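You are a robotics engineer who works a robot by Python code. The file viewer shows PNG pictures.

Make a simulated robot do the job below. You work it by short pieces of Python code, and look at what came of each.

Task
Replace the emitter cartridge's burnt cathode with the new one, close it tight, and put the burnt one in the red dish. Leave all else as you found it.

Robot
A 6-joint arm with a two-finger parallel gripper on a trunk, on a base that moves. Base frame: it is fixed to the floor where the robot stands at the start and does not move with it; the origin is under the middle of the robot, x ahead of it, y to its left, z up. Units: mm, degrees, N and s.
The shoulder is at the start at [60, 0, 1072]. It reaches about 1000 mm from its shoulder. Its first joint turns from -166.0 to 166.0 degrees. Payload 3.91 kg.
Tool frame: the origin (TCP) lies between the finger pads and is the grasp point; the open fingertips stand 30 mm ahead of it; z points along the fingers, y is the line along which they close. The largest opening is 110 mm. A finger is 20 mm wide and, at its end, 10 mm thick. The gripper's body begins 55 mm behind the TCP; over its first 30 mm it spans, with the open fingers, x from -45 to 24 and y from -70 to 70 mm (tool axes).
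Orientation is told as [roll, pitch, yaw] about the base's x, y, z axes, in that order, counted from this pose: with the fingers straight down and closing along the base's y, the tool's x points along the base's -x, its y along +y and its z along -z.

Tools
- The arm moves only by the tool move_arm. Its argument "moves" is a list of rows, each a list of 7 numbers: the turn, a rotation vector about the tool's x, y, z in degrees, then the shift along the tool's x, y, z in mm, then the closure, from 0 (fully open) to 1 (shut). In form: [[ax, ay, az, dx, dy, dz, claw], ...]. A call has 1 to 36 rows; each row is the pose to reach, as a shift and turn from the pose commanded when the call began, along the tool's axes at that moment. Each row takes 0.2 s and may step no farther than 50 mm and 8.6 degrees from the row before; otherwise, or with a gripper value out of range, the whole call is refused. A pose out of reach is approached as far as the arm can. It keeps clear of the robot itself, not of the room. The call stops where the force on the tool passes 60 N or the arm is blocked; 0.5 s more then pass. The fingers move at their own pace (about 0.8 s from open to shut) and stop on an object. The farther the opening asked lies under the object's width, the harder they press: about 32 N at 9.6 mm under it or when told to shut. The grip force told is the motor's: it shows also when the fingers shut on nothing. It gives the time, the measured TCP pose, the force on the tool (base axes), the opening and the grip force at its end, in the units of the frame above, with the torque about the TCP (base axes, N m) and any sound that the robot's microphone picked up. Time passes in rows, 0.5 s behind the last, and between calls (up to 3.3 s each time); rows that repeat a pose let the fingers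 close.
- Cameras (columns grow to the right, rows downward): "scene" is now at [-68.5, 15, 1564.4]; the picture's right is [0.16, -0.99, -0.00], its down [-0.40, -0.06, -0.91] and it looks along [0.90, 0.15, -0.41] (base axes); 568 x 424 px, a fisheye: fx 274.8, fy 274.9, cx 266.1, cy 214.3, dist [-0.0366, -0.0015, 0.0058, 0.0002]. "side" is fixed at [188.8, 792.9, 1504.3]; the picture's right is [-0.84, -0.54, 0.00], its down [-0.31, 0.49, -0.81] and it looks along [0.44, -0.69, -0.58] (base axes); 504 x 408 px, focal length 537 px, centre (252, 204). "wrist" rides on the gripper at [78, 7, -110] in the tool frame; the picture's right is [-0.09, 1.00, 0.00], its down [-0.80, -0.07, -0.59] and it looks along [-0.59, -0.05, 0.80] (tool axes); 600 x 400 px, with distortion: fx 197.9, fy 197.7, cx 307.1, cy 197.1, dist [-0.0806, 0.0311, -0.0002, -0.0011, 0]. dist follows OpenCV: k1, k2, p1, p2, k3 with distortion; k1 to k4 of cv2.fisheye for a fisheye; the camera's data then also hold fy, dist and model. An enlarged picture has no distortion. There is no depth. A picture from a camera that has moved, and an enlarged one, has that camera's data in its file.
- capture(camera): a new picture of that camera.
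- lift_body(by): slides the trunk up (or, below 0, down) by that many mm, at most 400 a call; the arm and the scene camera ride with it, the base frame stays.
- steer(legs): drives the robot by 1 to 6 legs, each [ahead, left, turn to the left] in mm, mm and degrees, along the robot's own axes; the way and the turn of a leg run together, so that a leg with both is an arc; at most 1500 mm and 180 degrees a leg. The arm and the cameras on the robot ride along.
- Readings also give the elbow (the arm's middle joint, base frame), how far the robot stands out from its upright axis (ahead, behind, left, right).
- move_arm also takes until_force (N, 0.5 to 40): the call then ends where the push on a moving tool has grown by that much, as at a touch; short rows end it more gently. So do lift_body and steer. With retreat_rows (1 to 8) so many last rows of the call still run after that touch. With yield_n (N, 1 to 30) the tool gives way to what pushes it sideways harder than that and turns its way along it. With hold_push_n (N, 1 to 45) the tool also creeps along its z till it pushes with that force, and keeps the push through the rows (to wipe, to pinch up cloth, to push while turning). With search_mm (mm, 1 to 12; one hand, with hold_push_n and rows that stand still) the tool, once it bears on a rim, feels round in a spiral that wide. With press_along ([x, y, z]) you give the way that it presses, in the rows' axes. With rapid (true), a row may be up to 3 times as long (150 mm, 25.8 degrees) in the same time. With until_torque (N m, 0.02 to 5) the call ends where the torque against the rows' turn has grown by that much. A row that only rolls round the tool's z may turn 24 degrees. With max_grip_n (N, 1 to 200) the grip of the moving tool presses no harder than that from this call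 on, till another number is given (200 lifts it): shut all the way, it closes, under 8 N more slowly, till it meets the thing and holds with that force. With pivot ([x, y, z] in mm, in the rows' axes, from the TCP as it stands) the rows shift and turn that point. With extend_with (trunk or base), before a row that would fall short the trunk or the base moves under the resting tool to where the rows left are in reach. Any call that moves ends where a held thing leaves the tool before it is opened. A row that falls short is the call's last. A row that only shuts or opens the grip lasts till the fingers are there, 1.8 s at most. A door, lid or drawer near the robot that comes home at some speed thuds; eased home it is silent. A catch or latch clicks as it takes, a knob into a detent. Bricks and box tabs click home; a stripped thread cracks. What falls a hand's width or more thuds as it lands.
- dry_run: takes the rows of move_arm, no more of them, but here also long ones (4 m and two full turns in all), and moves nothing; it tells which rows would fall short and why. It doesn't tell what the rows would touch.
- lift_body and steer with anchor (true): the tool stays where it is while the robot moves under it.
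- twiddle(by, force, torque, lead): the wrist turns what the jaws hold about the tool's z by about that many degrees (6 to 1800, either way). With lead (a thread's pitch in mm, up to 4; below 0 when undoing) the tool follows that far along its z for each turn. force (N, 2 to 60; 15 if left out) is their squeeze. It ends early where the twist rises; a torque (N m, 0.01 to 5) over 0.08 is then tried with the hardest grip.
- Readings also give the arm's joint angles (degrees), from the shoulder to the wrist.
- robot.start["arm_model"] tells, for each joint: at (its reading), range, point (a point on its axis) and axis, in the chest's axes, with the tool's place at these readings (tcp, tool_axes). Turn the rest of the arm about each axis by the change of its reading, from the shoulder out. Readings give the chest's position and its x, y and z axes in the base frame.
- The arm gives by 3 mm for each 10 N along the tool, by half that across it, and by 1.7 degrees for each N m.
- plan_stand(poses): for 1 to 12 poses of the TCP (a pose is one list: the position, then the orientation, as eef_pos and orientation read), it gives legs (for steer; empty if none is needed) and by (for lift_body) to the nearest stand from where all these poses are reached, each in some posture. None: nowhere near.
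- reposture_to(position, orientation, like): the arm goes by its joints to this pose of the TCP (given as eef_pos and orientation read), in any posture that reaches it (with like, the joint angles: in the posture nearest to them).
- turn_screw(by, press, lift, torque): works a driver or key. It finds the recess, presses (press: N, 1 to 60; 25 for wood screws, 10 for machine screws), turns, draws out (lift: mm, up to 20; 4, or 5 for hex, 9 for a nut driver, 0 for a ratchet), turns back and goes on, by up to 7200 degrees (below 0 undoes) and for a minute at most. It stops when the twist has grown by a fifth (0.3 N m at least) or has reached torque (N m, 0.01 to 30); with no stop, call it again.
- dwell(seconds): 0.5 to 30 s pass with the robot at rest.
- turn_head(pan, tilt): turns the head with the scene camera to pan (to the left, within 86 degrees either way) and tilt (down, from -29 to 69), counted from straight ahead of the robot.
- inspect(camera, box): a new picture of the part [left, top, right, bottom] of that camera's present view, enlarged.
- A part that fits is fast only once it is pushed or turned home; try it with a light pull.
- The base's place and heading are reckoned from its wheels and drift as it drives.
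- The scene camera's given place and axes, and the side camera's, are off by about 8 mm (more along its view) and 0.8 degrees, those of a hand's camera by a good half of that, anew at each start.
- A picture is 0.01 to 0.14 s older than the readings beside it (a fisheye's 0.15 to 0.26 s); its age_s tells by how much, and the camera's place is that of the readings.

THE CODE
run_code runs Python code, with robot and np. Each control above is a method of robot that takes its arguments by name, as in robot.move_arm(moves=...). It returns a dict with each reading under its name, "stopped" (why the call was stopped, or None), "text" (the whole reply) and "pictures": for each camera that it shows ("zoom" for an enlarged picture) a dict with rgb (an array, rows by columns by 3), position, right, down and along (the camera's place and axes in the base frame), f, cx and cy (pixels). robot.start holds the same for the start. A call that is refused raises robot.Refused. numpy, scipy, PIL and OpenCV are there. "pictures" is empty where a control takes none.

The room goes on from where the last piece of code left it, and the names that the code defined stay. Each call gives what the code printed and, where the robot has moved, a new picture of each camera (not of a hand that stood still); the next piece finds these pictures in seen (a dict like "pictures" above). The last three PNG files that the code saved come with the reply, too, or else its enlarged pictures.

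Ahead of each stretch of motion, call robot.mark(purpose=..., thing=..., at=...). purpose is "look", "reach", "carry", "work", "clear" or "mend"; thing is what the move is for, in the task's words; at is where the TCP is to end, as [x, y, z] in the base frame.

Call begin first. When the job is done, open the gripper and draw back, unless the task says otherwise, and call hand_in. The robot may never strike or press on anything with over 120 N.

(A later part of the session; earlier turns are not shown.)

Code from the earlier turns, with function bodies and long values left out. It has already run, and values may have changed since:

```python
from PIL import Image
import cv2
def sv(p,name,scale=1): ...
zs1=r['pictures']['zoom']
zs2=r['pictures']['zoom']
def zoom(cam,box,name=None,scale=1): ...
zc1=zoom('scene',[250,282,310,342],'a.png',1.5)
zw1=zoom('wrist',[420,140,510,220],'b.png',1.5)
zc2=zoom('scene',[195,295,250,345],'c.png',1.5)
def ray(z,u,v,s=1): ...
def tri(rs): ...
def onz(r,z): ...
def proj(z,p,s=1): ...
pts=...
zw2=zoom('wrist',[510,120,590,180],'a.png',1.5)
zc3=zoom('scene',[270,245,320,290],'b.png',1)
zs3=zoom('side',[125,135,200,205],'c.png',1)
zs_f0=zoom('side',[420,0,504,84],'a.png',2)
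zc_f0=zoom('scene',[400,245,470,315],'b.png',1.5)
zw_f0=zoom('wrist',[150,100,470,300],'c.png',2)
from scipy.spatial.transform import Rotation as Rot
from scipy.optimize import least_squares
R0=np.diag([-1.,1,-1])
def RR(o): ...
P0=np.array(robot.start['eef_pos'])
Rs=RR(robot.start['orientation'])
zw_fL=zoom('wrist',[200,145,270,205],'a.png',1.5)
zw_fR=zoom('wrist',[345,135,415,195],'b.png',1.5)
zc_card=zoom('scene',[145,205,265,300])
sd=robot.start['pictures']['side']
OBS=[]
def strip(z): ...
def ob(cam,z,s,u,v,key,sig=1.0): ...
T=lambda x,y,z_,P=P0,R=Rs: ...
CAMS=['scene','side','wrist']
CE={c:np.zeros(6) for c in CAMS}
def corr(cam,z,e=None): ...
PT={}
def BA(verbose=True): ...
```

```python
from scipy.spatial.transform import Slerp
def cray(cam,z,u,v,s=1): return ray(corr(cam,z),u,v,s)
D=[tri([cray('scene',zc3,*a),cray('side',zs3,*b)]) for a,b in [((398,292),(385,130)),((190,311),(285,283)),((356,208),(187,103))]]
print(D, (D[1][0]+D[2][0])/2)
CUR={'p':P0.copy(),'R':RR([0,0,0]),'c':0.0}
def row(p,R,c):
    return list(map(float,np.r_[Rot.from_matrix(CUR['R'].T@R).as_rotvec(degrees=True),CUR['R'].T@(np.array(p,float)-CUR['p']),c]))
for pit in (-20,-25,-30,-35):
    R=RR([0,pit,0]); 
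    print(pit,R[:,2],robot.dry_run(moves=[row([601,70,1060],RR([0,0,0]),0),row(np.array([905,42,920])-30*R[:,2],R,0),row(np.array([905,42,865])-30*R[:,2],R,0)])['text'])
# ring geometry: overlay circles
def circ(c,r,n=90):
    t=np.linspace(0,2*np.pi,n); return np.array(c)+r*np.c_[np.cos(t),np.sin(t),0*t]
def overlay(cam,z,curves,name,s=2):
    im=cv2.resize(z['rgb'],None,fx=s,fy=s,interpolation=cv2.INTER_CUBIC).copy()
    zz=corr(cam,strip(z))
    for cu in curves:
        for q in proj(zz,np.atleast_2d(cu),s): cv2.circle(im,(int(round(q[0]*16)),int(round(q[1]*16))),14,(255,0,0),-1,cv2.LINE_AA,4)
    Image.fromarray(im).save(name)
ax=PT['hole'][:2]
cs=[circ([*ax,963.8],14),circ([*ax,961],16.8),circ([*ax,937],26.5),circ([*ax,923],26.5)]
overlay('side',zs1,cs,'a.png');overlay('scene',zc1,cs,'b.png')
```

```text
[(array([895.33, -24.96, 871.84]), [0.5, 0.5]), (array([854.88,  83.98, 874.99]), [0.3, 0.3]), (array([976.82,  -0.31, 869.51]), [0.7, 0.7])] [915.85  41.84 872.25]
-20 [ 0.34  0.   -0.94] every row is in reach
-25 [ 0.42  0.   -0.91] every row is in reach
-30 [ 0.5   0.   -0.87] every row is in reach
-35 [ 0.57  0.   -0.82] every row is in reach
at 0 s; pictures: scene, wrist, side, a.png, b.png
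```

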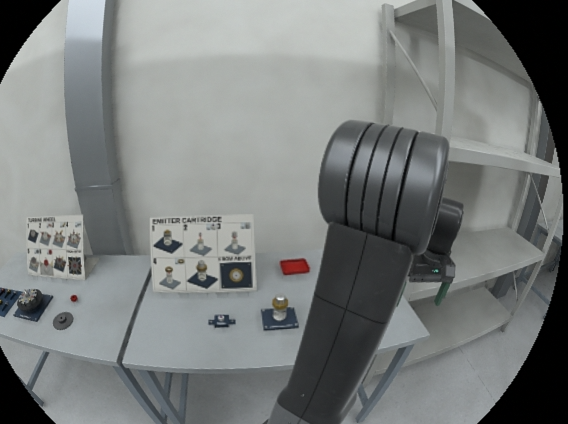

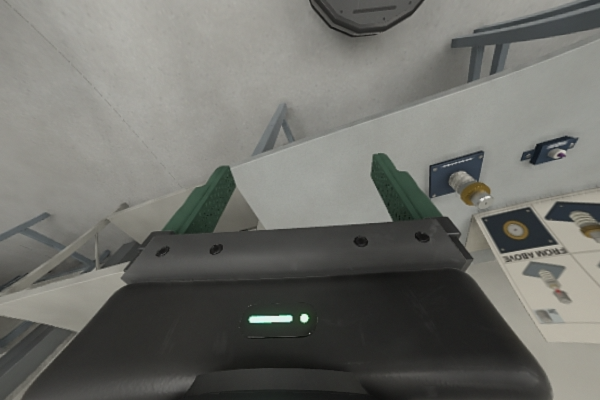

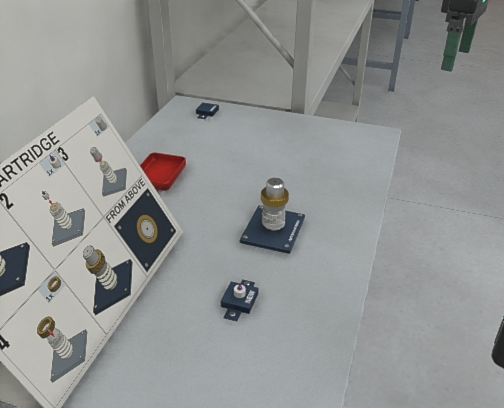

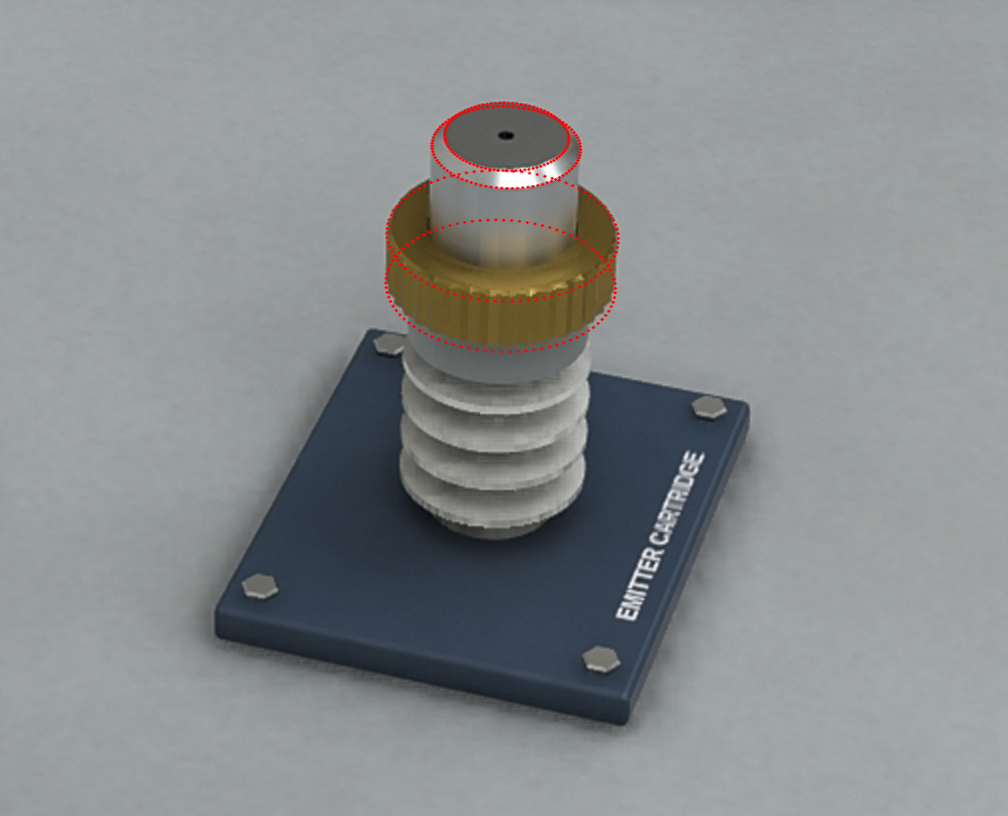

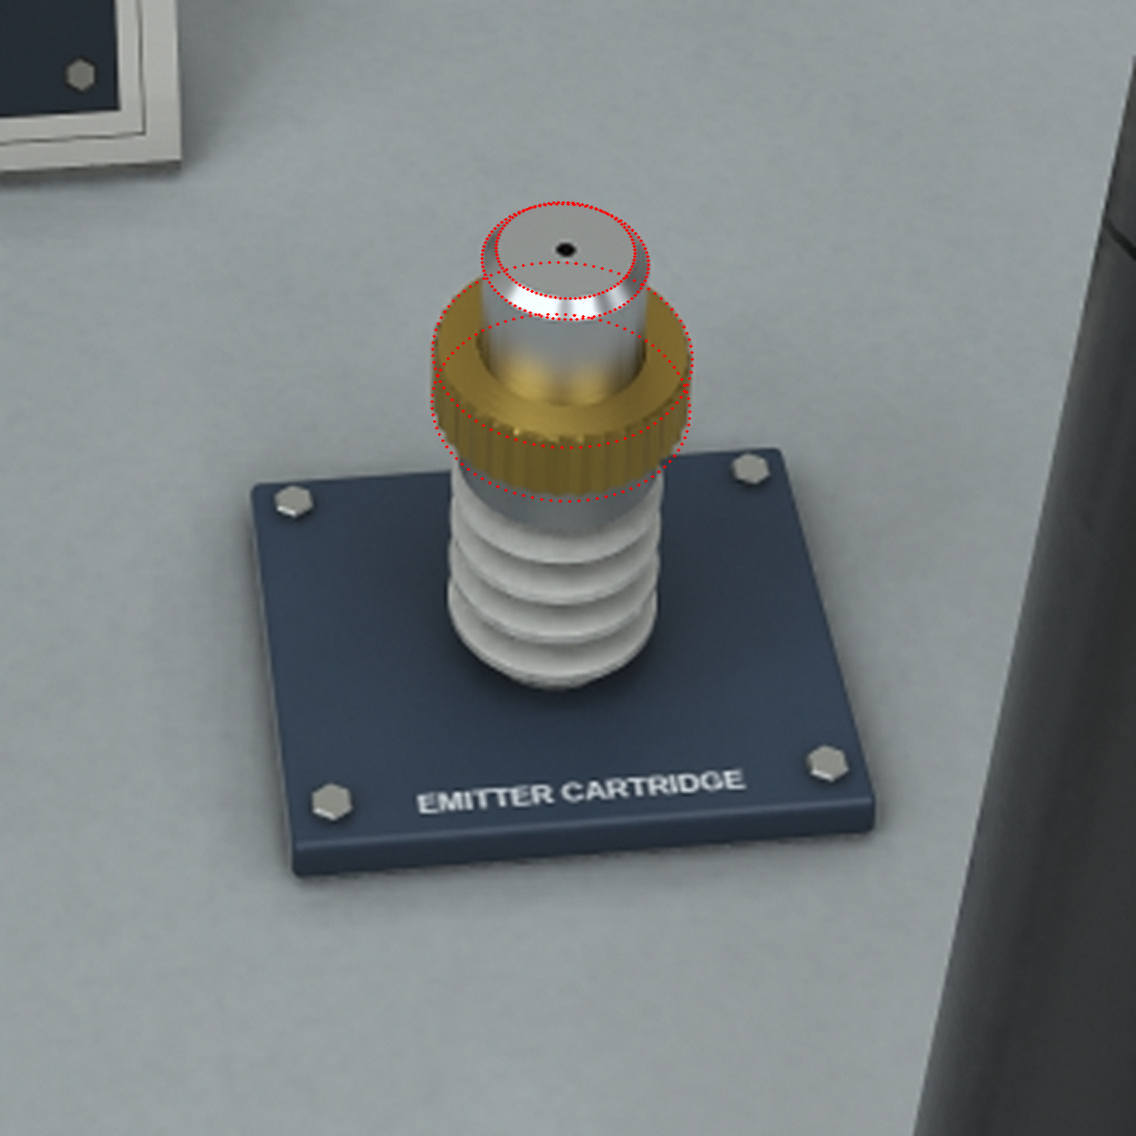

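```python
LAST={}
def show(r):
    global LAST; LAST=r
    print(r['text'])
def smooth_path(W,rad=40):
    # polyline with rounded corners -> dense points
    W=[np.array(w,float) for w in W]; out=[W[0]]
    for i in range(1,len(W)-1):
        a,b,c=W[i-1],W[i],W[i+1]; la=np.linalg.norm(a-b); lc=np.linalg.norm(c-b)
        rr=rad[i-1] if hasattr(rad,'__len__') else rad
        ra=min(rr,la*(1 if i==1 else .5)); rc=min(rr,lc*(1 if i==len(W)-2 else .5))
        s=b+(a-b)/la*ra; e=b+(c-b)/lc*rc
        for t in np.linspace(0,1,20): out.append((1-t)**2*s+2*t*(1-t)*b+t*t*e)
    out.append(W[-1]); return np.array(out)
def plan(W,R=None,c=None,v=35,rad=40,rot=(0,1),cl=(0,1),n=None):
    R=CUR['R'] if R is None else R; c=CUR['c'] if c is None else c
    P=smooth_path([CUR['p']]+list(W),rad); S=np.r_[0,np.cumsum(np.linalg.norm(np.diff(P,axis=0),axis=1))]; L=S[-1]
    dR=Rot.from_matrix(CUR['R'].T@R).as_rotvec(); ang=np.degrees(np.linalg.norm(dR))
    if n is None: n=int(np.ceil(max(L*1.5/v,ang*1.5/7.8/(rot[1]-rot[0]),2)))
    rows=[]
    for k in range(1,n+1):
        t=k/n; u=3*t*t-2*t**3
        p=np.array([np.interp(u*L,S,P[:,j]) for j in range(3)])
        ur=np.clip((u-rot[0])/(rot[1]-rot[0]),0,1); uc=np.clip((u-cl[0])/(cl[1]-cl[0]),0,1)
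        rows.append((p,CUR['R']@Rot.from_rotvec(dR*ur).as_matrix(),CUR['c']+(c-CUR['c'])*uc))
    return rows
def sync(r,c=None):
    CUR['p']=np.array(r['eef_pos'],float); CUR['R']=RR(r['orientation'])
    if c is not None: CUR['c']=c
def run(rows,**kw):
    r=robot.move_arm(moves=[row(*q) for q in rows],**kw); show(r)
    if r['stopped'] or any(k in kw for k in('hold_push_n','yield_n')): sync(r,rows[-1][2])
    else: CUR['p'],CUR['R'],CUR['c']=np.array(rows[-1][0],float),rows[-1][1],rows[-1][2]
    print('cmd',CUR['p'],'err',np.array(r['eef_pos'])-CUR['p'])
    return r
G=lambda gap: 1-gap/110
robot.mark(purpose='reach',thing="emitter cartridge's ring",at=[601.7,70.1,1015])
rows=plan([[601.7,70.1,1075],[601.7,70.1,1015]],RR([0,0,-45]),G(72),v=45,rad=120)
print(len(rows))
r=run(rows)
```

```text
15
time_s: 4.1
eef_pos: [603.2, 70.2, 1015.0]
orientation: [-0.3, 0.1, -44.9]
wrist_force: [0.2, -0.4, -0.9]
moment: [-0.02, 0.03, 0.0]
finger_gap: 73.2
gripper_force: 0.1
joint angles: [-14.2, 41.0, 0.0, 76.0, -0.1, 63.2, 59.2]
elbow: [297.3, 60.5, 1431.0]
joints allow a turn about the tool's z of: [110.0, -230.0]
trunk travel left (down, up): [-487.0, 53.0]
robot x, y, heading: [-1.1, 2.8, -0.4]
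stands out: [660.0, 280.0, 280.0, 280.0]
chest position: [1.6, 2.1, 1072.3]
chest axes: [[1.0, 0.0, -0.0014], [0.0, 1.0, -0.0004], [0.0014, 0.0004, 1.0]]
head pan, tilt: [9.2, 23.9]
cmd [ 601.7   70.1 1015. ] err [1.5 0.1 0. ]
at 4 s; pictures: scene, wrist, side
```

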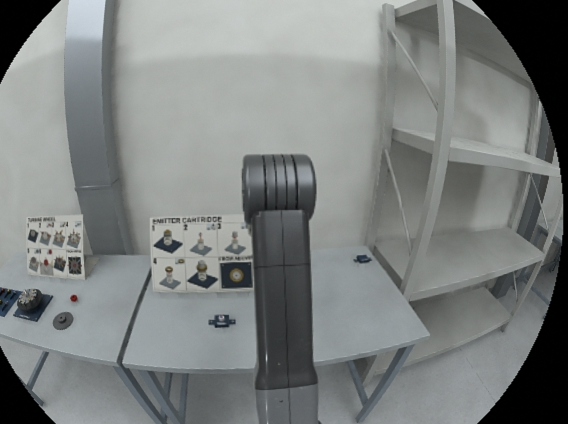

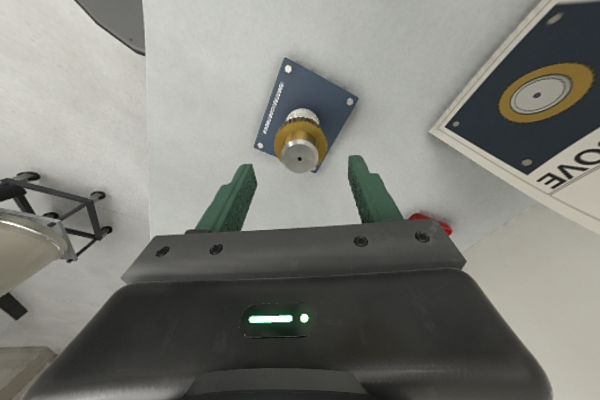

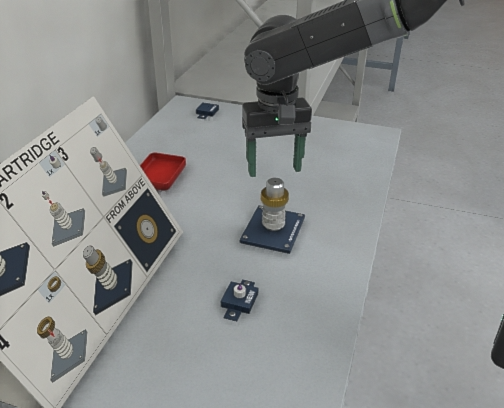

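```python
P1=np.array(r['eef_pos']);R1=RR(r['orientation']);g1=r['finger_gap']
zw3=zoom('wrist',[235,50,375,190],'a.png',2)
zs4=zoom('side',[235,135,319,215],'b.png',2)
zw4=zoom('wrist',[235,135,375,195],'c.png',2)
```

```text
at 4 s; pictures: a.png, b.png, c.png
```

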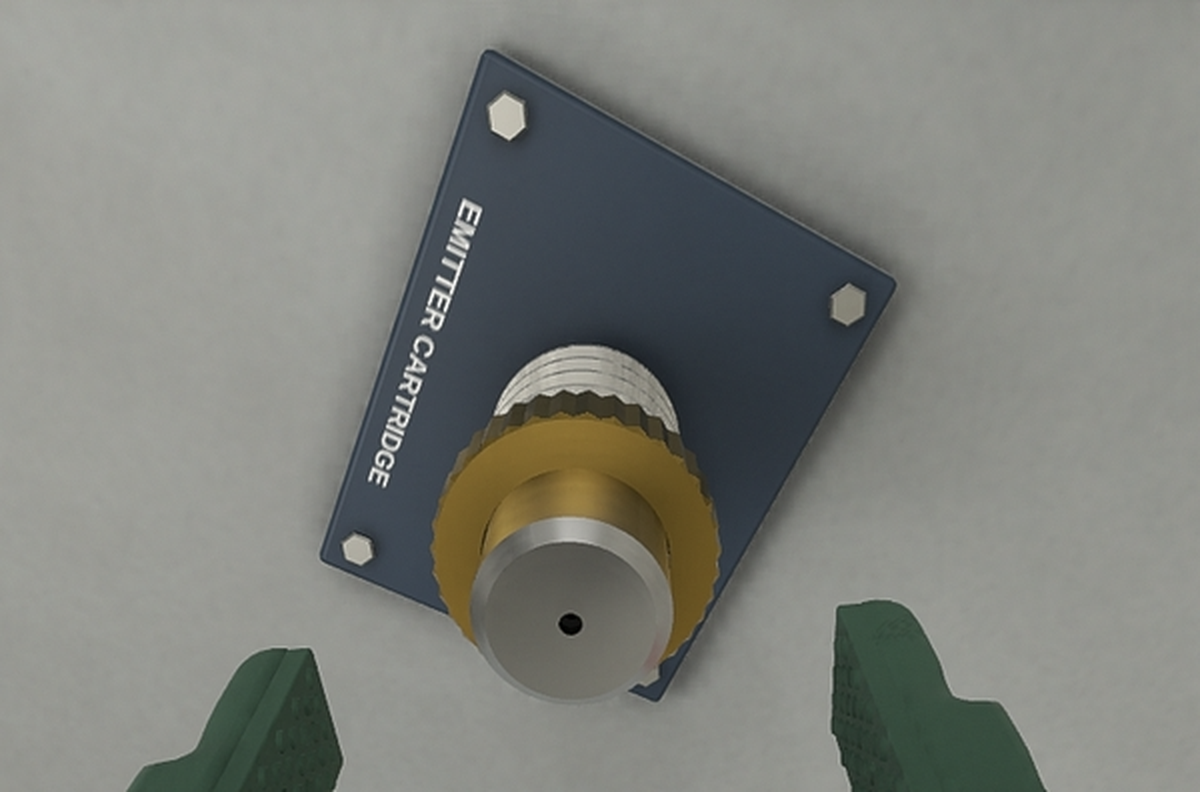

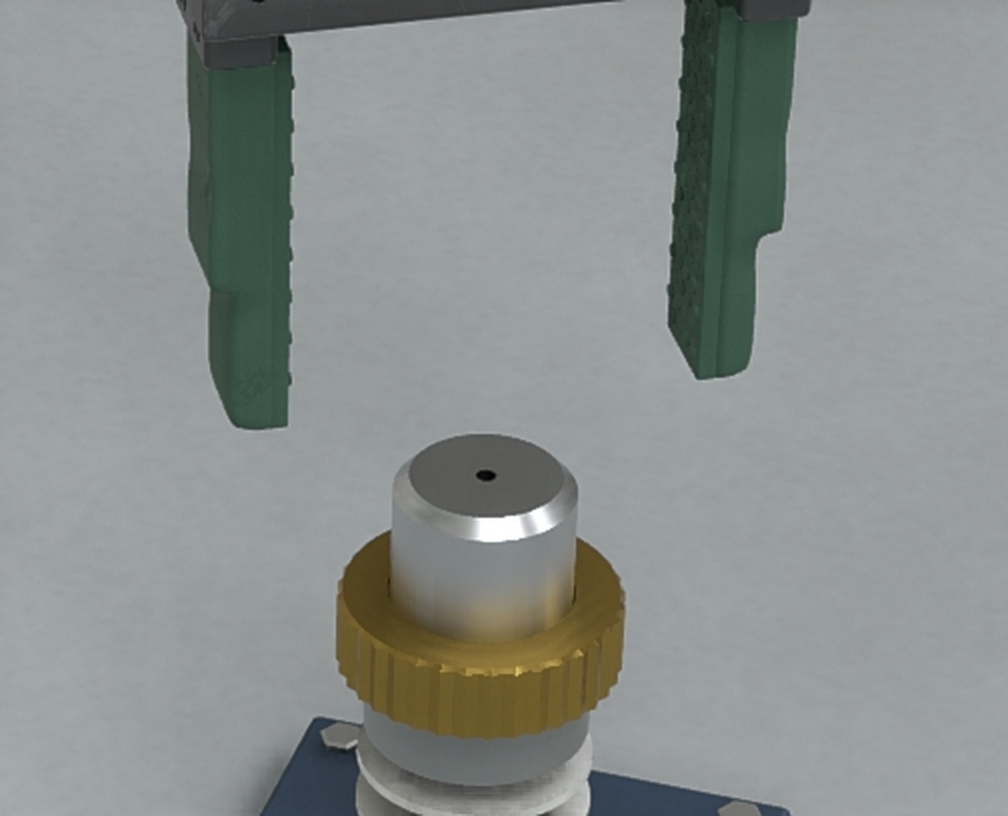

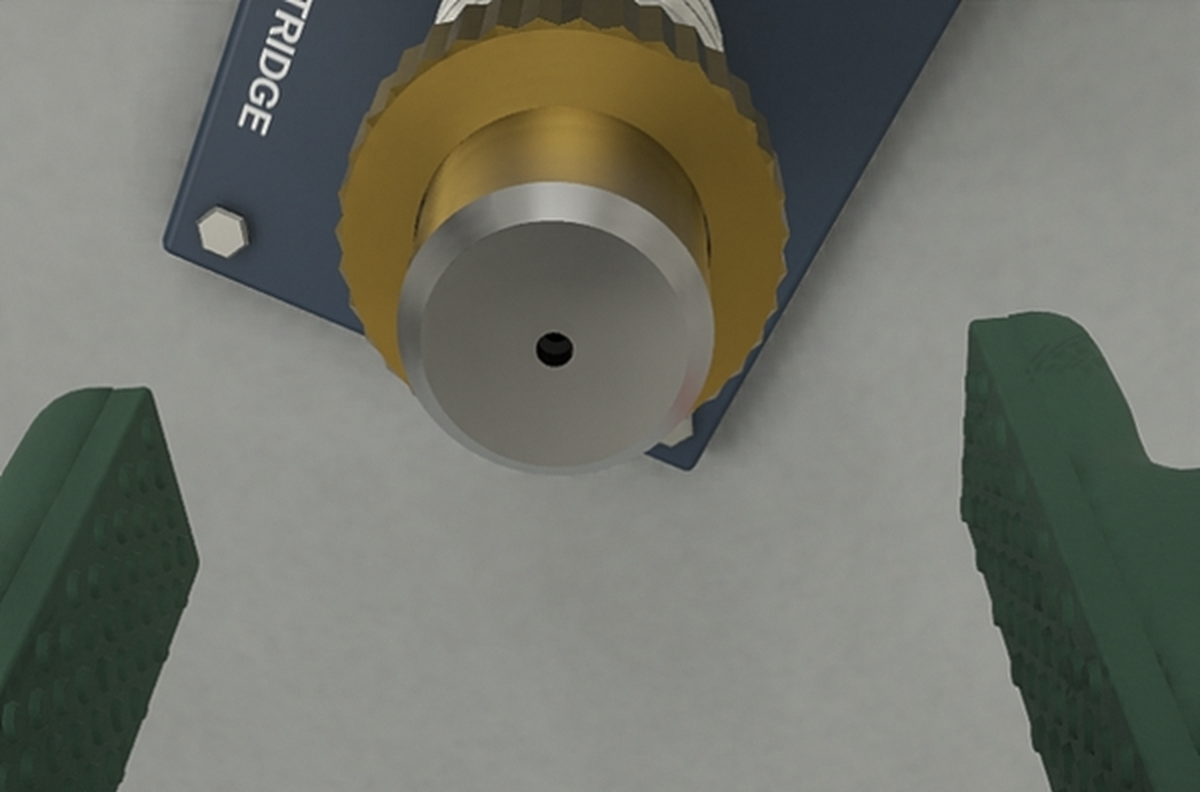

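```python
POSES={0:(P0,Rs),1:(P1,R1)}
# nominal wrist mount from the readings
def mount(z,P,R):
    M=np.array([z['right'],z['down'],z['along']]).T
    return R.T@(z['position']-P), R.T@M
np.set_printoptions(precision=4,suppress=True)
print(mount(zw1,P0,Rs),mount(zw3,P1,R1))
np.set_printoptions(precision=2,suppress=True)
O2=[]
for cam,z,s,u,v,key,sig in OBS:
    O2.append((cam,z,s,u,v,key if isinstance(key,str) else Rs.T@(key-P0),sig,0))
def ob2(cam,z,s,u,v,key,pid,sig=1.0): O2.append((cam,strip(z),s,u,v,key if isinstance(key,str) else np.array(key,float),sig,pid))
for k,uv in {'bFL':(507,117),'bBL':(847.5,305),'bFR':(357.5,550),'hole':(570,624)}.items(): ob2('wrist',zw3,2,*uv,k,1,.6)
ob2('wrist',zw4,2,554.5,349.5,'hole',1,.6); ob2('side',zs4,2,485.5,475,'hole',1,.5)
h=g1/2
for key,uv in [((10,-h,30),(150,387)),((-10,-h,30),(200,564)),((10,h,30),(969,320)),((-10,h,30),(961,505))]: ob2('wrist',zw4,2,*uv,key,1,2 if key[0]>0 or key[1]<0 else 5)
for key,uv in [((10,-h,30),(698,379)),((-10,-h,30),(668,328)),((10,h,30),(288,426))]: ob2('side',zs4,2,*uv,key,1,1)
PE={}
def posed(pid,e=None):
    e=PE.get(pid,np.zeros(6)) if e is None else e
    P,R=POSES[pid]; dR=Rot.from_rotvec(np.radians(e[3:])).as_matrix()
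    return P+e[:3],dR@R,dR
def camfix(cam,z,pid,ce=None,pe=None):
    zz=corr(cam,z,ce)
    if cam=='wrist' and pid is not None:
        P,R,dR=posed(pid,pe); zz['position']=P+dR@(zz['position']-POSES[pid][0])
        for k in('right','down','along'): zz[k]=dR@zz[k]
    return zz
def BA2(show_names=None):
    cnt={}
    for o in O2:
        if isinstance(o[5],str): cnt[o[5]]=cnt.get(o[5],0)+1
    names=sorted(n for n in cnt if cnt[n]>1); pids=sorted({o[7] for o in O2})
    x0=[CE[c] for c in CAMS]+[PE.get(p,np.zeros(6)) for p in pids]; B=18+6*len(pids)
    for n in names: x0.append(PT[n] if n in PT else tri([ray(corr(o[0],o[1]),o[3],o[4],o[2]) for o in O2 if isinstance(o[5],str) and o[5]==n])[0])
    x0=np.concatenate(x0); O=[o for o in O2 if not isinstance(o[5],str) or o[5] in names]
    def f(x):
        r=[]
        for cam,z,s,u,v,key,sig,pid in O:
            i=CAMS.index(cam); j=18+6*pids.index(pid); pe=x[j:j+6]
            if isinstance(key,str): k=B+3*names.index(key); p=x[k:k+3]
            else: P,R,_=posed(pid,pe); p=P+R@key
            r+=list((proj(camfix(cam,z,pid,x[6*i:6*i+6],pe),p,s)-[u,v])/s/sig)
        r+=list(x[:B]/np.array([6,6,10,.6,.6,.6]*2+[3.5,3.5,5,.35,.35,.35]+[.8,.8,.8,.15,.15,.15]*len(pids)))
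        g=lambda n:x[B+3*names.index(n):B+3*names.index(n)+3]
        bs=np.array([g(n) for n in('bFL','bFR','bBL','bBR')])
        r+=list((bs[:,2]-bs[:,2].mean())/.1)+list((bs.mean(0)-g('hole'))[:2]/.3)
        return np.array(r)
    s=least_squares(f,x0,loss='soft_l1',f_scale=2)
    sdv=np.sqrt(np.diag(np.linalg.inv(s.jac.T@s.jac)))
    for i,c in enumerate(CAMS): CE[c]=s.x[6*i:6*i+6]; print(c,CE[c],sdv[6*i:6*i+6])
    for i,p in enumerate(pids):
        PE[p]=s.x[18+6*i:24+6*i]; P,R,_=posed(p); print('pose',p,PE[p],'TCP',P,'tip',P+30*R[:,2])
    for i,n in enumerate(names):
        PT[n]=s.x[B+3*i:B+3+3*i]
        if show_names is None or n in show_names: print(n,PT[n],sdv[B+3*i:B+3+3*i])
    r=s.fun[:2*len(O)].reshape(-1,2); print('rms',np.sqrt((r**2).mean()))
    for o,q in zip(O,r):
        if np.abs(q).max()>1.5: print(' big',o[0],o[5],o[7],q)
BA2()
```

```text
(array([  78.9905,    8.0096, -109.0764]), array([[-0.0866, -0.8004, -0.5931],
       [ 0.9962, -0.0717, -0.0487],
       [-0.0036, -0.5952,  0.8037]])) (array([  80.2963,    6.2789, -110.4944]), array([[-0.0903, -0.7999, -0.5934],
       [ 0.9959, -0.073 , -0.0532],
       [-0.0008, -0.5957,  0.8033]]))
scene [ 2.66  8.64  6.25 -0.51  0.28 -0.19] [3.05 2.26 1.91 0.15 0.19 0.14]
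side [-4.79  1.72 10.06  0.21  0.22 -0.73] [2.79 2.94 3.09 0.17 0.16 0.11]
wrist [ 5.13  0.84  5.35 -0.28 -0.07 -0.14] [0.5  0.46 0.81 0.16 0.15 0.12]
pose 0 [ 0.21  0.03 -0.1  -0.03 -0.02 -0.  ] TCP [ 408.11 -283.97 1155.  ] tip [ 408.07 -284.03 1125.  ]
pose 1 [-0.29 -0.    0.29  0.1  -0.03 -0.02] TCP [ 602.91   70.2  1015.29] tip [602.78  70.18 985.29]
bBL [627.47 127.6  862.31] [0.94 0.93 1.03]
bBR [653.2   29.82 862.31] [0.94 0.89 1.03]
bFL [548.8  106.86 862.32] [0.86 0.88 1.02]
bFR [574.47   8.87 862.33] [0.81 0.82 1.02]
cBL [568.27 290.57 863.79] [1.13 1.17 1.26]
cBR [580.81 242.94 863.86] [1.07 1.1  1.2 ]
cFL [520.83 277.87 863.47] [1.1  1.14 1.23]
cFR [533.34 229.82 863.76] [1.03 1.06 1.17]
cardBR [742.23 172.53 853.32] [2.59 1.45 2.55]
cardTR [ 884.64  210.98 1111.94] [2.67 1.61 1.87]
hole [600.99  68.27 963.66] [0.79 0.79 0.85]
nL [541.48 296.27 855.87] [1.17 1.2  1.35]
nR [560.18 224.61 855.93] [1.04 1.06 1.19]
tc [ 534.58 -464.51  859.99] [2.53 2.91 4.13]
tip [550.75 260.11 887.18] [1.07 1.1  1.17]
rms 1.2177061611919457
 big wrist [ 10. -55.  30.] 0 [-6.62 -1.44]
 big wrist [-10. -55.  30.] 0 [-5.27  0.67]
 big wrist [10. 55. 30.] 0 [-4.33 -1.38]
 big wrist [-10.  55.  30.] 0 [-4.47  1.11]
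 big side hole 1 [1.8 0.2]
 big wrist [ 10.  -36.6  30. ] 1 [ 3.1  -0.67]
 big wrist [-10.  -36.6  30. ] 1 [3.47 0.99]
 big side [ 10.  -36.6  30. ] 1 [-2.71  1.28]
 big side [-10.  -36.6  30. ] 1 [-3.25 -2.05]
at 4 s; pictures: none, as the robot has not moved
```

```python
np.set_printoptions(precision=4,suppress=True)
print(mount(zw1,P0,RR([0,0,0])),mount(zw3,CUR['p'],CUR['R']))
np.set_printoptions(precision=2,suppress=True)
print(seen['scene']['position'],robot.start['pictures']['scene']['position'],seen['scene']['along']*100,robot.start['pictures']['scene']['along']*100)
print(seen['wrist']['position'],zw3['position'],zw4['position'])
```

```text
(array([  78.8,    8.2, -109.2]), array([[-0.0866, -0.8014, -0.5917],
       [ 0.9962, -0.0707, -0.0501],
       [-0.0017, -0.5939,  0.8046]])) (array([  79.1252,    7.8489, -110.6   ]), array([[-0.0885, -0.801 , -0.5921],
       [ 0.996 , -0.0684, -0.0564],
       [ 0.0046, -0.5947,  0.804 ]]))
[ -67.2   16.8 1564.5] [ -68.5   15.  1564.4] [ 90.2   14.53 -40.66] [ 90.23  14.57 -40.57]
[ 551.3  131.6 1125.6] [ 551.3  131.6 1125.6] [ 551.3  131.6 1125.6]
at 4 s; pictures: none, as the robot has not moved
```

```python
def orth(M): U,_,Vt=np.linalg.svd(M); return U@Vt
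MP=np.array([79.2,7.3,-109.8]); MR=orth(mount(zw1,P0,Rs)[1]+mount(zw3,P1,R1)[1])
def camfix(cam,z,pid,ce=None,pe=None):
    if cam=='wrist':
        P,R,_=posed(pid,pe) if pid is not None else (np.zeros(3),np.eye(3),0)
        z=dict(z); z['position']=P+R@MP; z['right'],z['down'],z['along']=(R@MR).T
    return corr(cam,z,ce)
def addpose(pid,r,zw):
    Pa,Ra=np.array(r['eef_pos']),RR(r['orientation'])
    Rb=orth(np.array([zw['right'],zw['down'],zw['along']]).T)@MR.T
    R=orth(Ra+Rb); Pb=zw['position']-R@MP
    POSES[pid]=((Pa+Pb)/2,R); print('pose',pid,Pa,Pb,'cmd',CUR['p'])
addpose(0,robot.start,zw1); addpose(1,r,zw3)
BA2()
```

```text
pose 0 [ 407.9 -284.  1155.1] [ 408.1  -283.14 1154.36] cmd [ 601.7   70.1 1015. ]
pose 1 [ 603.2   70.2 1015. ] [ 601.6    70.14 1015.72] cmd [ 601.7   70.1 1015. ]
scene [ 2.11  9.42  6.76 -0.48  0.28 -0.24] [3.   2.24 1.83 0.15 0.19 0.14]
side [-1.83  1.09 10.29  0.18  0.06 -0.72] [2.73 2.93 3.02 0.17 0.15 0.11]
wrist [ 4.25  0.5   4.95 -0.28  0.02 -0.2 ] [0.45 0.46 0.43 0.16 0.15 0.12]
pose 0 [ 0.27  0.19 -0.01 -0.   -0.07  0.  ] TCP [ 408.28 -283.38 1154.72] tip [ 408.26 -283.42 1124.72]
pose 1 [-0.31 -0.13  0.19  0.07  0.05 -0.05] TCP [ 602.09   70.04 1015.55] tip [601.9   69.98 985.55]
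bBL [627.2  127.69 862.35] [0.95 0.89 1.02]
bBR [653.19  29.93 862.33] [0.95 0.86 1.02]
bFL [548.65 106.84 862.35] [0.85 0.84 1.02]
bFR [574.5    8.97 862.35] [0.81 0.8  1.01]
cBL [567.63 290.44 864.22] [1.13 1.14 1.25]
cBR [580.27 242.86 864.22] [1.07 1.07 1.19]
cFL [520.2  277.69 863.88] [1.09 1.1  1.22]
cFR [532.82 229.7  864.09] [1.02 1.03 1.16]
cardBR [741.93 172.63 853.44] [2.6  1.42 2.53]
cardTR [ 883.69  211.19 1112.13] [2.68 1.58 1.82]
hole [600.83  68.39 963.77] [0.79 0.76 0.83]
nL [540.92 296.03 856.18] [1.16 1.17 1.33]
nR [559.69 224.53 856.25] [1.03 1.03 1.18]
tc [ 535.92 -466.65  857.97] [2.58 2.84 4.18]
tip [550.13 259.97 887.59] [1.06 1.07 1.15]
rms 0.5329630361301301
 big side [-10.  -36.6  30. ] 1 [-1.49 -2.34]
at 4 s; pictures: none, as the robot has not moved
```

```python
AXC=np.array([600.6,68.5])
robot.mark(purpose='reach',thing="emitter cartridge's ring",at=[600.6,68.5,955.5])
r=run(plan([[*AXC,955.5]],v=22))
zw5=zoom('wrist',[230,115,380,215],'a.png',2); zs5=zoom('side',[232,155,316,235],'b.png',2); addpose(2,r,zw5); g2=r['finger_gap']
```

```text
time_s: 5.5
eef_pos: [599.0, 69.6, 955.5]
orientation: [-0.4, 0.2, -45.0]
wrist_force: [0.5, -0.5, -0.2]
moment: [-0.03, -0.05, -0.05]
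finger_gap: 73.2
gripper_force: 0.1
joint angles: [-14.2, 45.5, 0.0, 79.3, -0.1, 55.3, 59.3]
elbow: [323.7, 66.5, 1407.3]
joints allow a turn about the tool's z of: [110.0, -230.0]
trunk travel left (down, up): [-487.0, 53.0]
robot x, y, heading: [-1.1, 2.8, -0.4]
stands out: [656.0, 280.0, 280.0, 280.0]
chest position: [1.7, 2.1, 1072.3]
chest axes: [[1.0, 0.0, -0.0014], [0.0, 1.0, -0.0004], [0.0014, 0.0004, 1.0]]
head pan, tilt: [9.2, 23.9]
cmd [600.6  68.5 955.5] err [-1.6  1.1  0. ]
pose 2 [599.   69.6 955.5] [598.19  69.86 955.5 ] cmd [600.6  68.5 955.5]
at 6 s; pictures: scene, wrist, side, a.png, b.png
```

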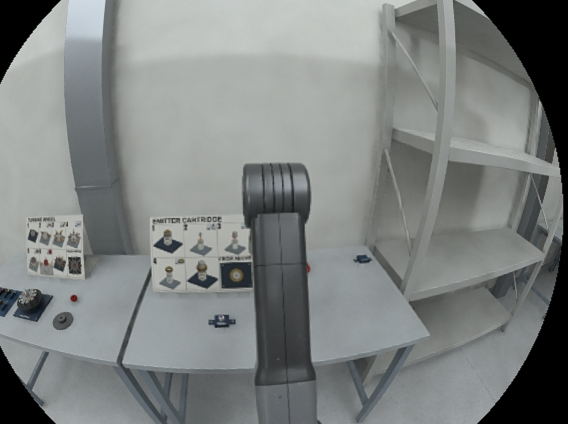

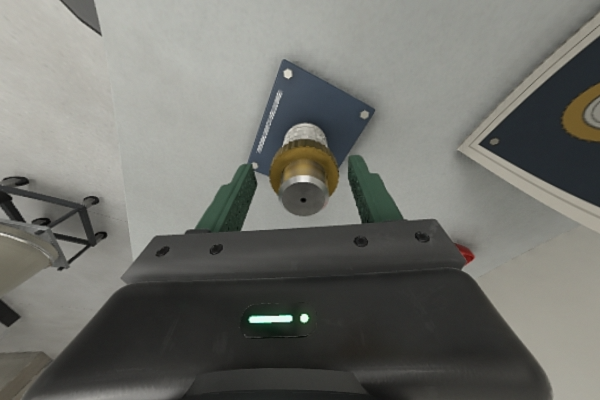

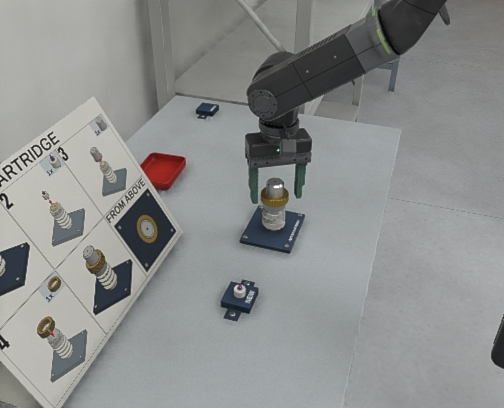

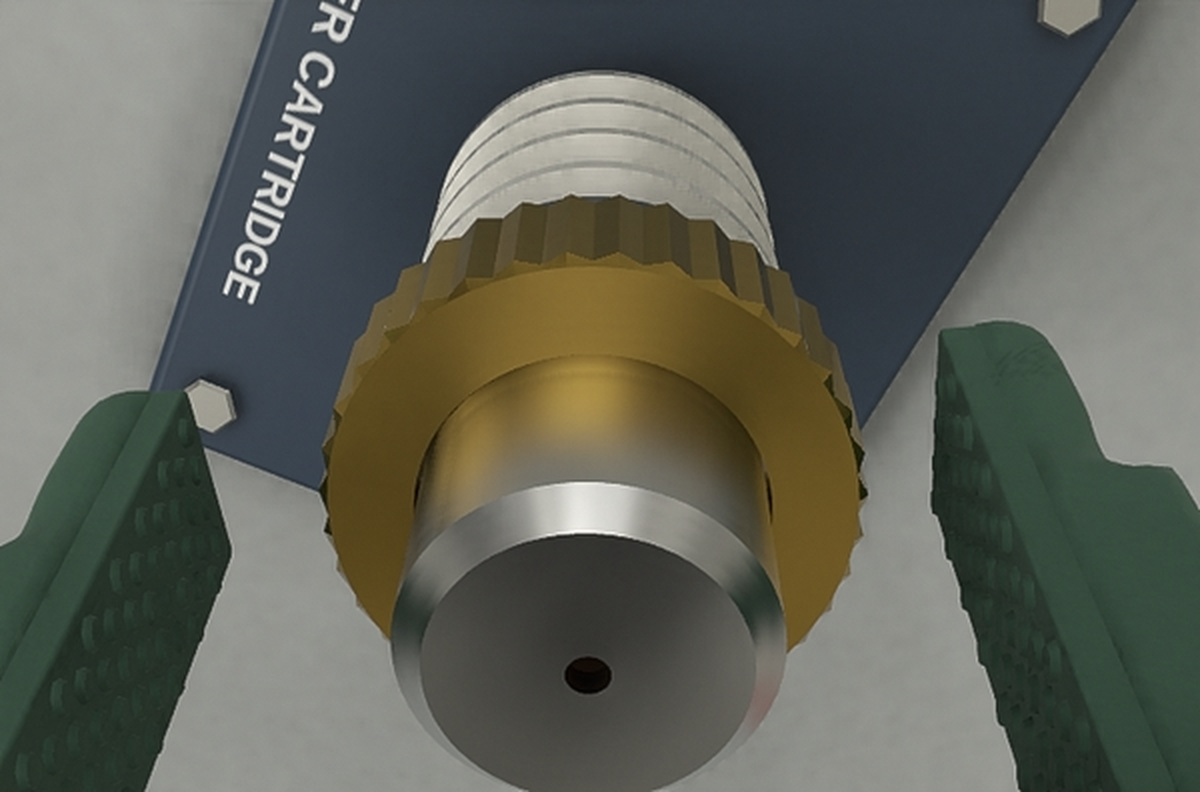

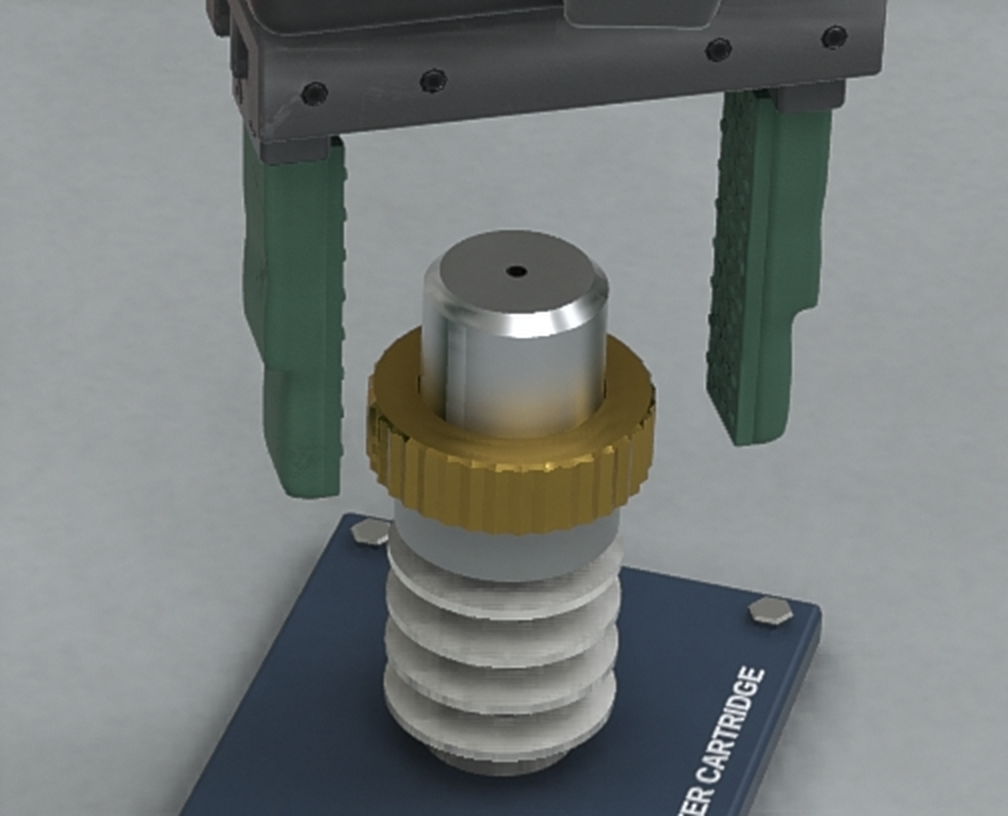

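```python
h=g2/2
ob2('wrist',zw5,2,588,675.5,'hole',2,.6)
ob2('side',zs5,2,516,271,'hole',2,.5);ob2('side',zs5,2,770.5,609,'bFR',2,.5)
for key,uv in [((10,-h,30),(735,446)),((-10,-h,30),(705,391)),((10,h,30),(340,494))]: ob2('side',zs5,2,*uv,key,2,1)
zw6=zoom('wrist',[235,50,385,190],'a.png',2)
def blob(z,uv,s,rad=14,dark=False):
    # centroid of bright (or dark) blob around uv (in s-scaled px)
    g=cv2.resize(z['rgb'],None,fx=s,fy=s,interpolation=cv2.INTER_CUBIC).astype(float).mean(2)
    u,v=uv
    for _ in range(3):
        u0,v0=int(round(u)),int(round(v)); a=g[v0-rad:v0+rad+1,u0-rad:u0+rad+1]
        if a.shape!=(2*rad+1,2*rad+1): return None
        if dark: a=-a
        m=(a>(np.percentile(a,98)+np.percentile(a,20))/2).astype(np.uint8)
        n,lab,st,ce=cv2.connectedComponentsWithStats(m); k=1+np.argmax(st[1:,4])
        u,v=ce[k]+[u0-rad,v0-rad]
    return u,v
for k in('bFL','bBL','bFR'):
    q=proj(camfix('wrist',strip(zw6),2),PT[k],2); b=blob(zw6,q,2,40); print(k,q,b)
    if k!='bFR': ob2('wrist',zw6,2,*b,k,2,.6)
ob2('wrist',zw5,2,208,407,'bFR',2,.8)
BA2(['hole','tip'])
```

```text
bFL [465.98 156.71] (np.float64(476.2601931330472), np.float64(146.4549356223176))
bBL [891.45 387.03] (np.float64(899.4092088197146), np.float64(375.7503242542153))
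bFR [288.33 669.65] (np.float64(299.5764993880049), np.float64(658.828641370869))
scene [ 2.1  10.1   6.2  -0.45  0.22 -0.27] [2.99 2.18 1.76 0.14 0.18 0.13]
side [-1.37  1.73  8.83  0.16 -0.   -0.74] [2.47 2.65 2.66 0.15 0.14 0.1 ]
wrist [ 4.34  0.49  4.75 -0.32  0.   -0.23] [0.4  0.42 0.41 0.15 0.13 0.11]
pose 0 [ 0.45  0.41 -0.49  0.02 -0.07  0.04] TCP [ 408.45 -283.16 1154.24] tip [ 408.43 -283.18 1124.24]
pose 1 [-0.15  0.7  -0.39  0.08  0.04 -0.02] TCP [ 602.25   70.88 1014.97] tip [602.06  70.82 984.97]
pose 2 [-0.3  -1.28  1.36 -0.01  0.01 -0.09] TCP [598.29  68.45 956.86] tip [598.09  68.39 926.86]
hole [601.08  69.17 963.08] [0.59 0.69 0.7 ]
tip [550.15 260.91 886.75] [0.83 0.94 0.97]
rms 0.5658958124533644
 big side [-10.  -36.6  30. ] 1 [-1.57 -2.42]
 big side [-10.  -36.6  30. ] 2 [-0.65 -1.74]
at 6 s; pictures: a.png
```

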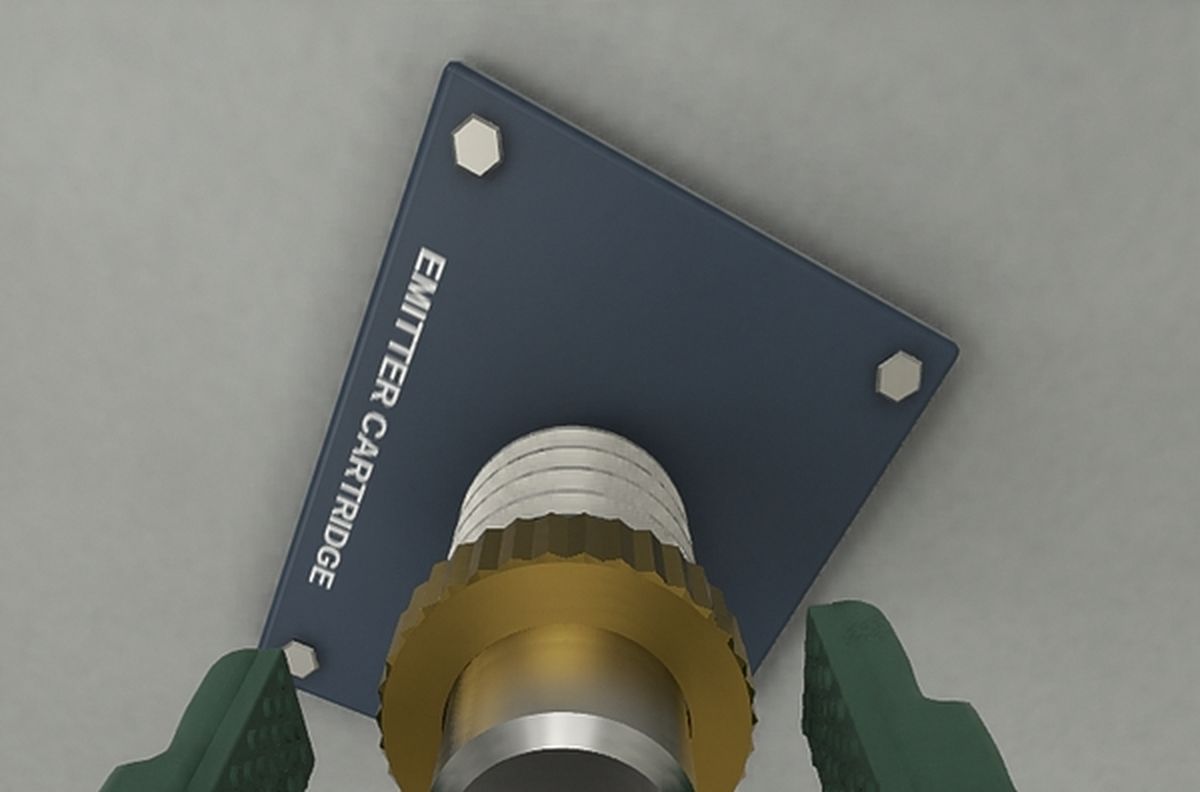

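```python
robot.mark(purpose='reach',thing="emitter cartridge's ring",at=[601.1,69.2,956])
r=run(plan([CUR['p']+[2.5,0.7,-0.7]],c=G(61),n=2))
PID=[2]
def locate(r,names=('bFL','bBL','bFR','bBR'),extra=(),verbose=True,keep=False):
    PID[0]+=1; pid=PID[0]
    zw=zoom('wrist',[200,45,410,225]); 
    addpose(pid,r,zw); obs=[]
    for k in names:
        q=proj(camfix('wrist',strip(zw),pid),PT[k],3)
        try: b=blob(zw,q,3,42 if k!='hole' else 36,dark=(k=='hole'))
        except Exception: b=None
        if b is not None and np.linalg.norm(np.array(b)-q)<45: obs.append((k,b))
    def f(e):
        zz=camfix('wrist',strip(zw),pid,None,e)
        return np.r_[np.concatenate([(proj(zz,PT[k],3)-b)/3/.4 for k,b in obs]),e/[1,1,1,.15,.15,.15]]
    s=least_squares(f,np.zeros(6),loss='cauchy',f_scale=2); PE[pid]=s.x
    P,R,_=posed(pid); tip=P+30*R[:,2]
    print([k for k,b in obs],s.fun[:-6]*.4); print('pe',s.x,'tip',tip,'tip-axis',tip[:2]-PT['hole'][:2],'ori',Rot.from_matrix(R@R0).as_euler('xyz',degrees=True))
    if keep:
        for i,(k,b) in enumerate(obs):
            if np.abs(s.fun[2*i:2*i+2]).max()<2.5: ob2('wrist',zw,3,*b,k,pid,.5)
    return pid,zw
pid,zw=locate(r,('bFL','bBL','hole')); sv(zw,'a.png',2)
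```

```text
time_s: 6.4
eef_pos: [602.2, 70.5, 954.8]
orientation: [-0.1, -0.1, -44.9]
wrist_force: [0.5, 0.2, -1.1]
moment: [-0.02, 0.01, 0.02]
finger_gap: 60.9
gripper_force: 0.0
joint angles: [-14.2, 45.8, 0.0, 79.0, -0.1, 55.2, 59.3]
elbow: [326.3, 67.3, 1407.8]
joints allow a turn about the tool's z of: [110.0, -230.0]
trunk travel left (down, up): [-487.0, 53.0]
robot x, y, heading: [-1.1, 2.8, -0.4]
stands out: [658.0, 280.0, 280.0, 280.0]
chest position: [1.7, 2.1, 1072.3]
chest axes: [[1.0, 0.0, -0.0014], [0.0, 1.0, -0.0004], [0.0014, 0.0004, 1.0]]
head pan, tilt: [9.2, 23.9]
cmd [603.1  69.2 954.8] err [-0.9  1.3  0. ]
pose 3 [602.2  70.5 954.8] [601.32  69.32 955.26] cmd [603.1  69.2 954.8]
['bFL', 'bBL', 'hole'] [ 0.11 -0.12 -0.17 -0.01 -0.01  0.1 ]
pe [-0.94 -0.46  0.45  0.02  0.06 -0.03] tip [600.73  69.38 925.48] tip-axis [-0.35  0.21] ori [ -0.21   0.03 -44.95]
at 6 s; pictures: scene, wrist, side, a.png
```

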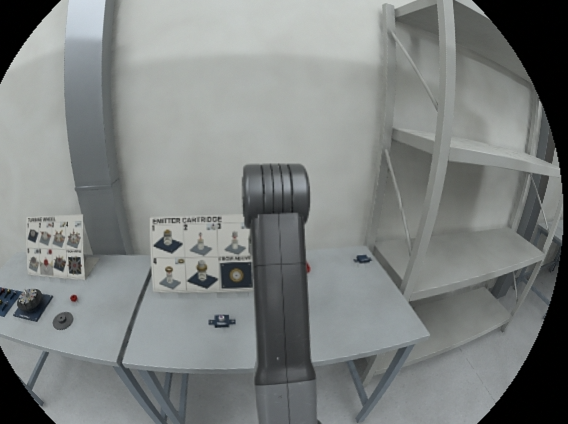

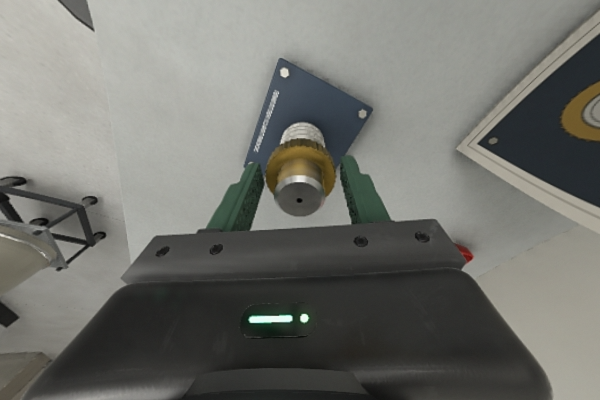

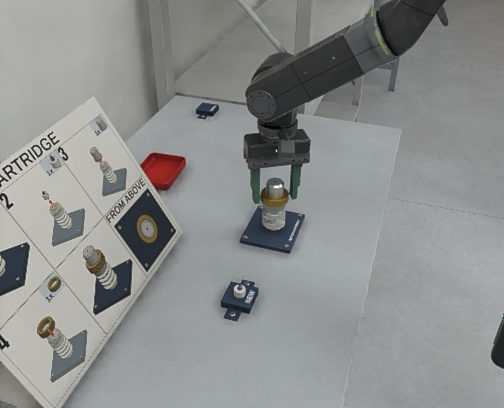

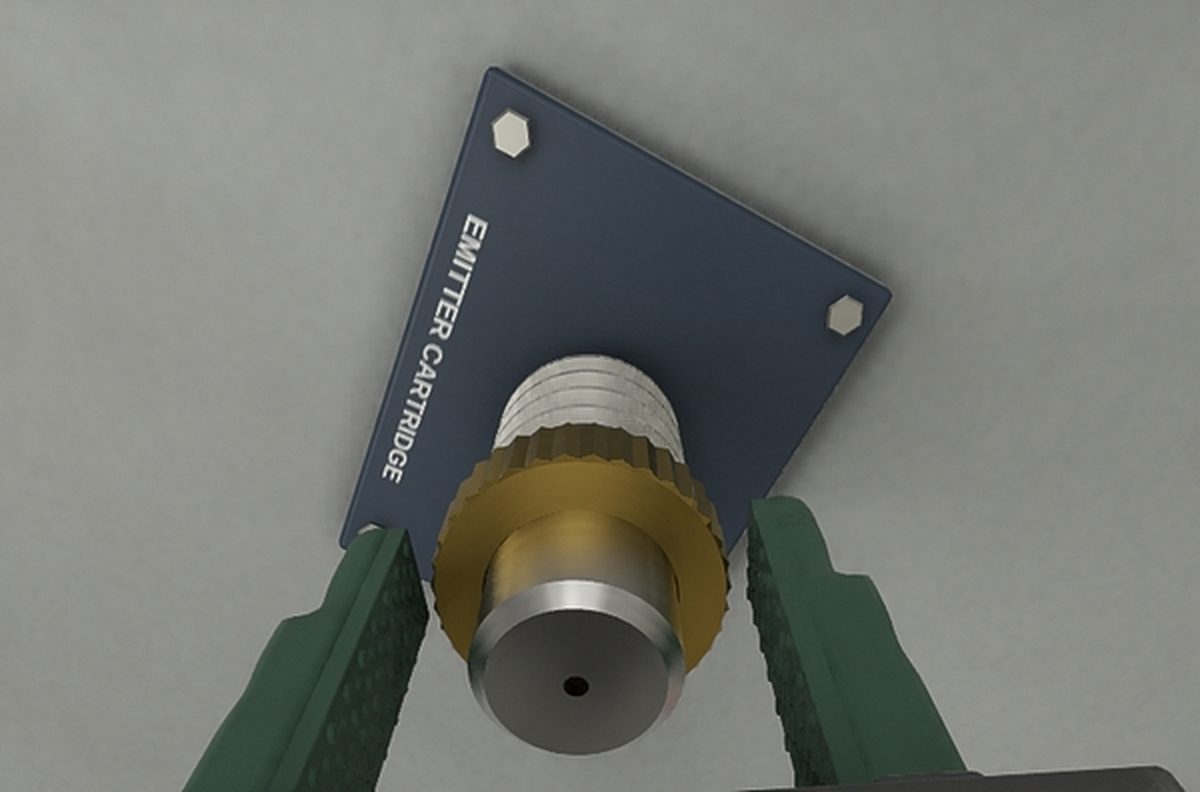

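```python
zs_ring0=zoom('side',[232,155,316,235])
robot.mark(purpose='work',thing="emitter cartridge's ring",at=[601.1,69.2,958])
r=robot.twiddle(by=-360,force=25,torque=1.5,lead=-2); show(r)
zs6=zoom('side',[232,155,316,235],'b.png',2)
pid,zw=locate(r,('bFL','bBL','bFR','bBR','hole')); sv(zw,'a.png',2)
```

```text
time_s: 18.8
eef_pos: [601.8, 68.2, 957.7]
orientation: [-0.2, 0.1, 134.9]
wrist_force: [0.6, 0.2, 0.0]
mean force: [-0.51, 1.15, -2.33]
moment: [-0.01, 0.0, -0.04]
finger_gap: 66.5
gripper_force: 0.1
joint angles: [-14.1, 45.5, 0.0, 79.0, 0.0, 55.2, -120.9]
elbow: [323.1, 63.3, 1408.3]
trunk travel left (down, up): [-487.0, 53.0]
robot x, y, heading: [-1.1, 2.8, -0.4]
stands out: [676.0, 280.0, 280.0, 280.0]
chest position: [1.7, 2.1, 1072.3]
chest axes: [[1.0, -0.0001, -0.0014], [0.0001, 1.0, -0.0004], [0.0014, 0.0004, 1.0]]
head pan, tilt: [9.2, 23.9]
fingers rolled: -360.0
strokes: 3
pose 4 [601.8  68.2 957.7] [600.73  70.81 957.72] cmd [603.1  69.2 954.8]
['bBL', 'bFR', 'bBR', 'hole'] [ 0.44  3.61 -0.16 -0.22  0.04 -0.19 -0.08  0.19]
pe [-0.27 -1.33  1.07 -0.18 -0.02  0.37] tip [601.17  68.12 928.78] tip-axis [ 0.09 -1.05] ori [ -0.17   0.3  135.29]
at 19 s; pictures: scene, wrist, side, b.png, a.png
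```

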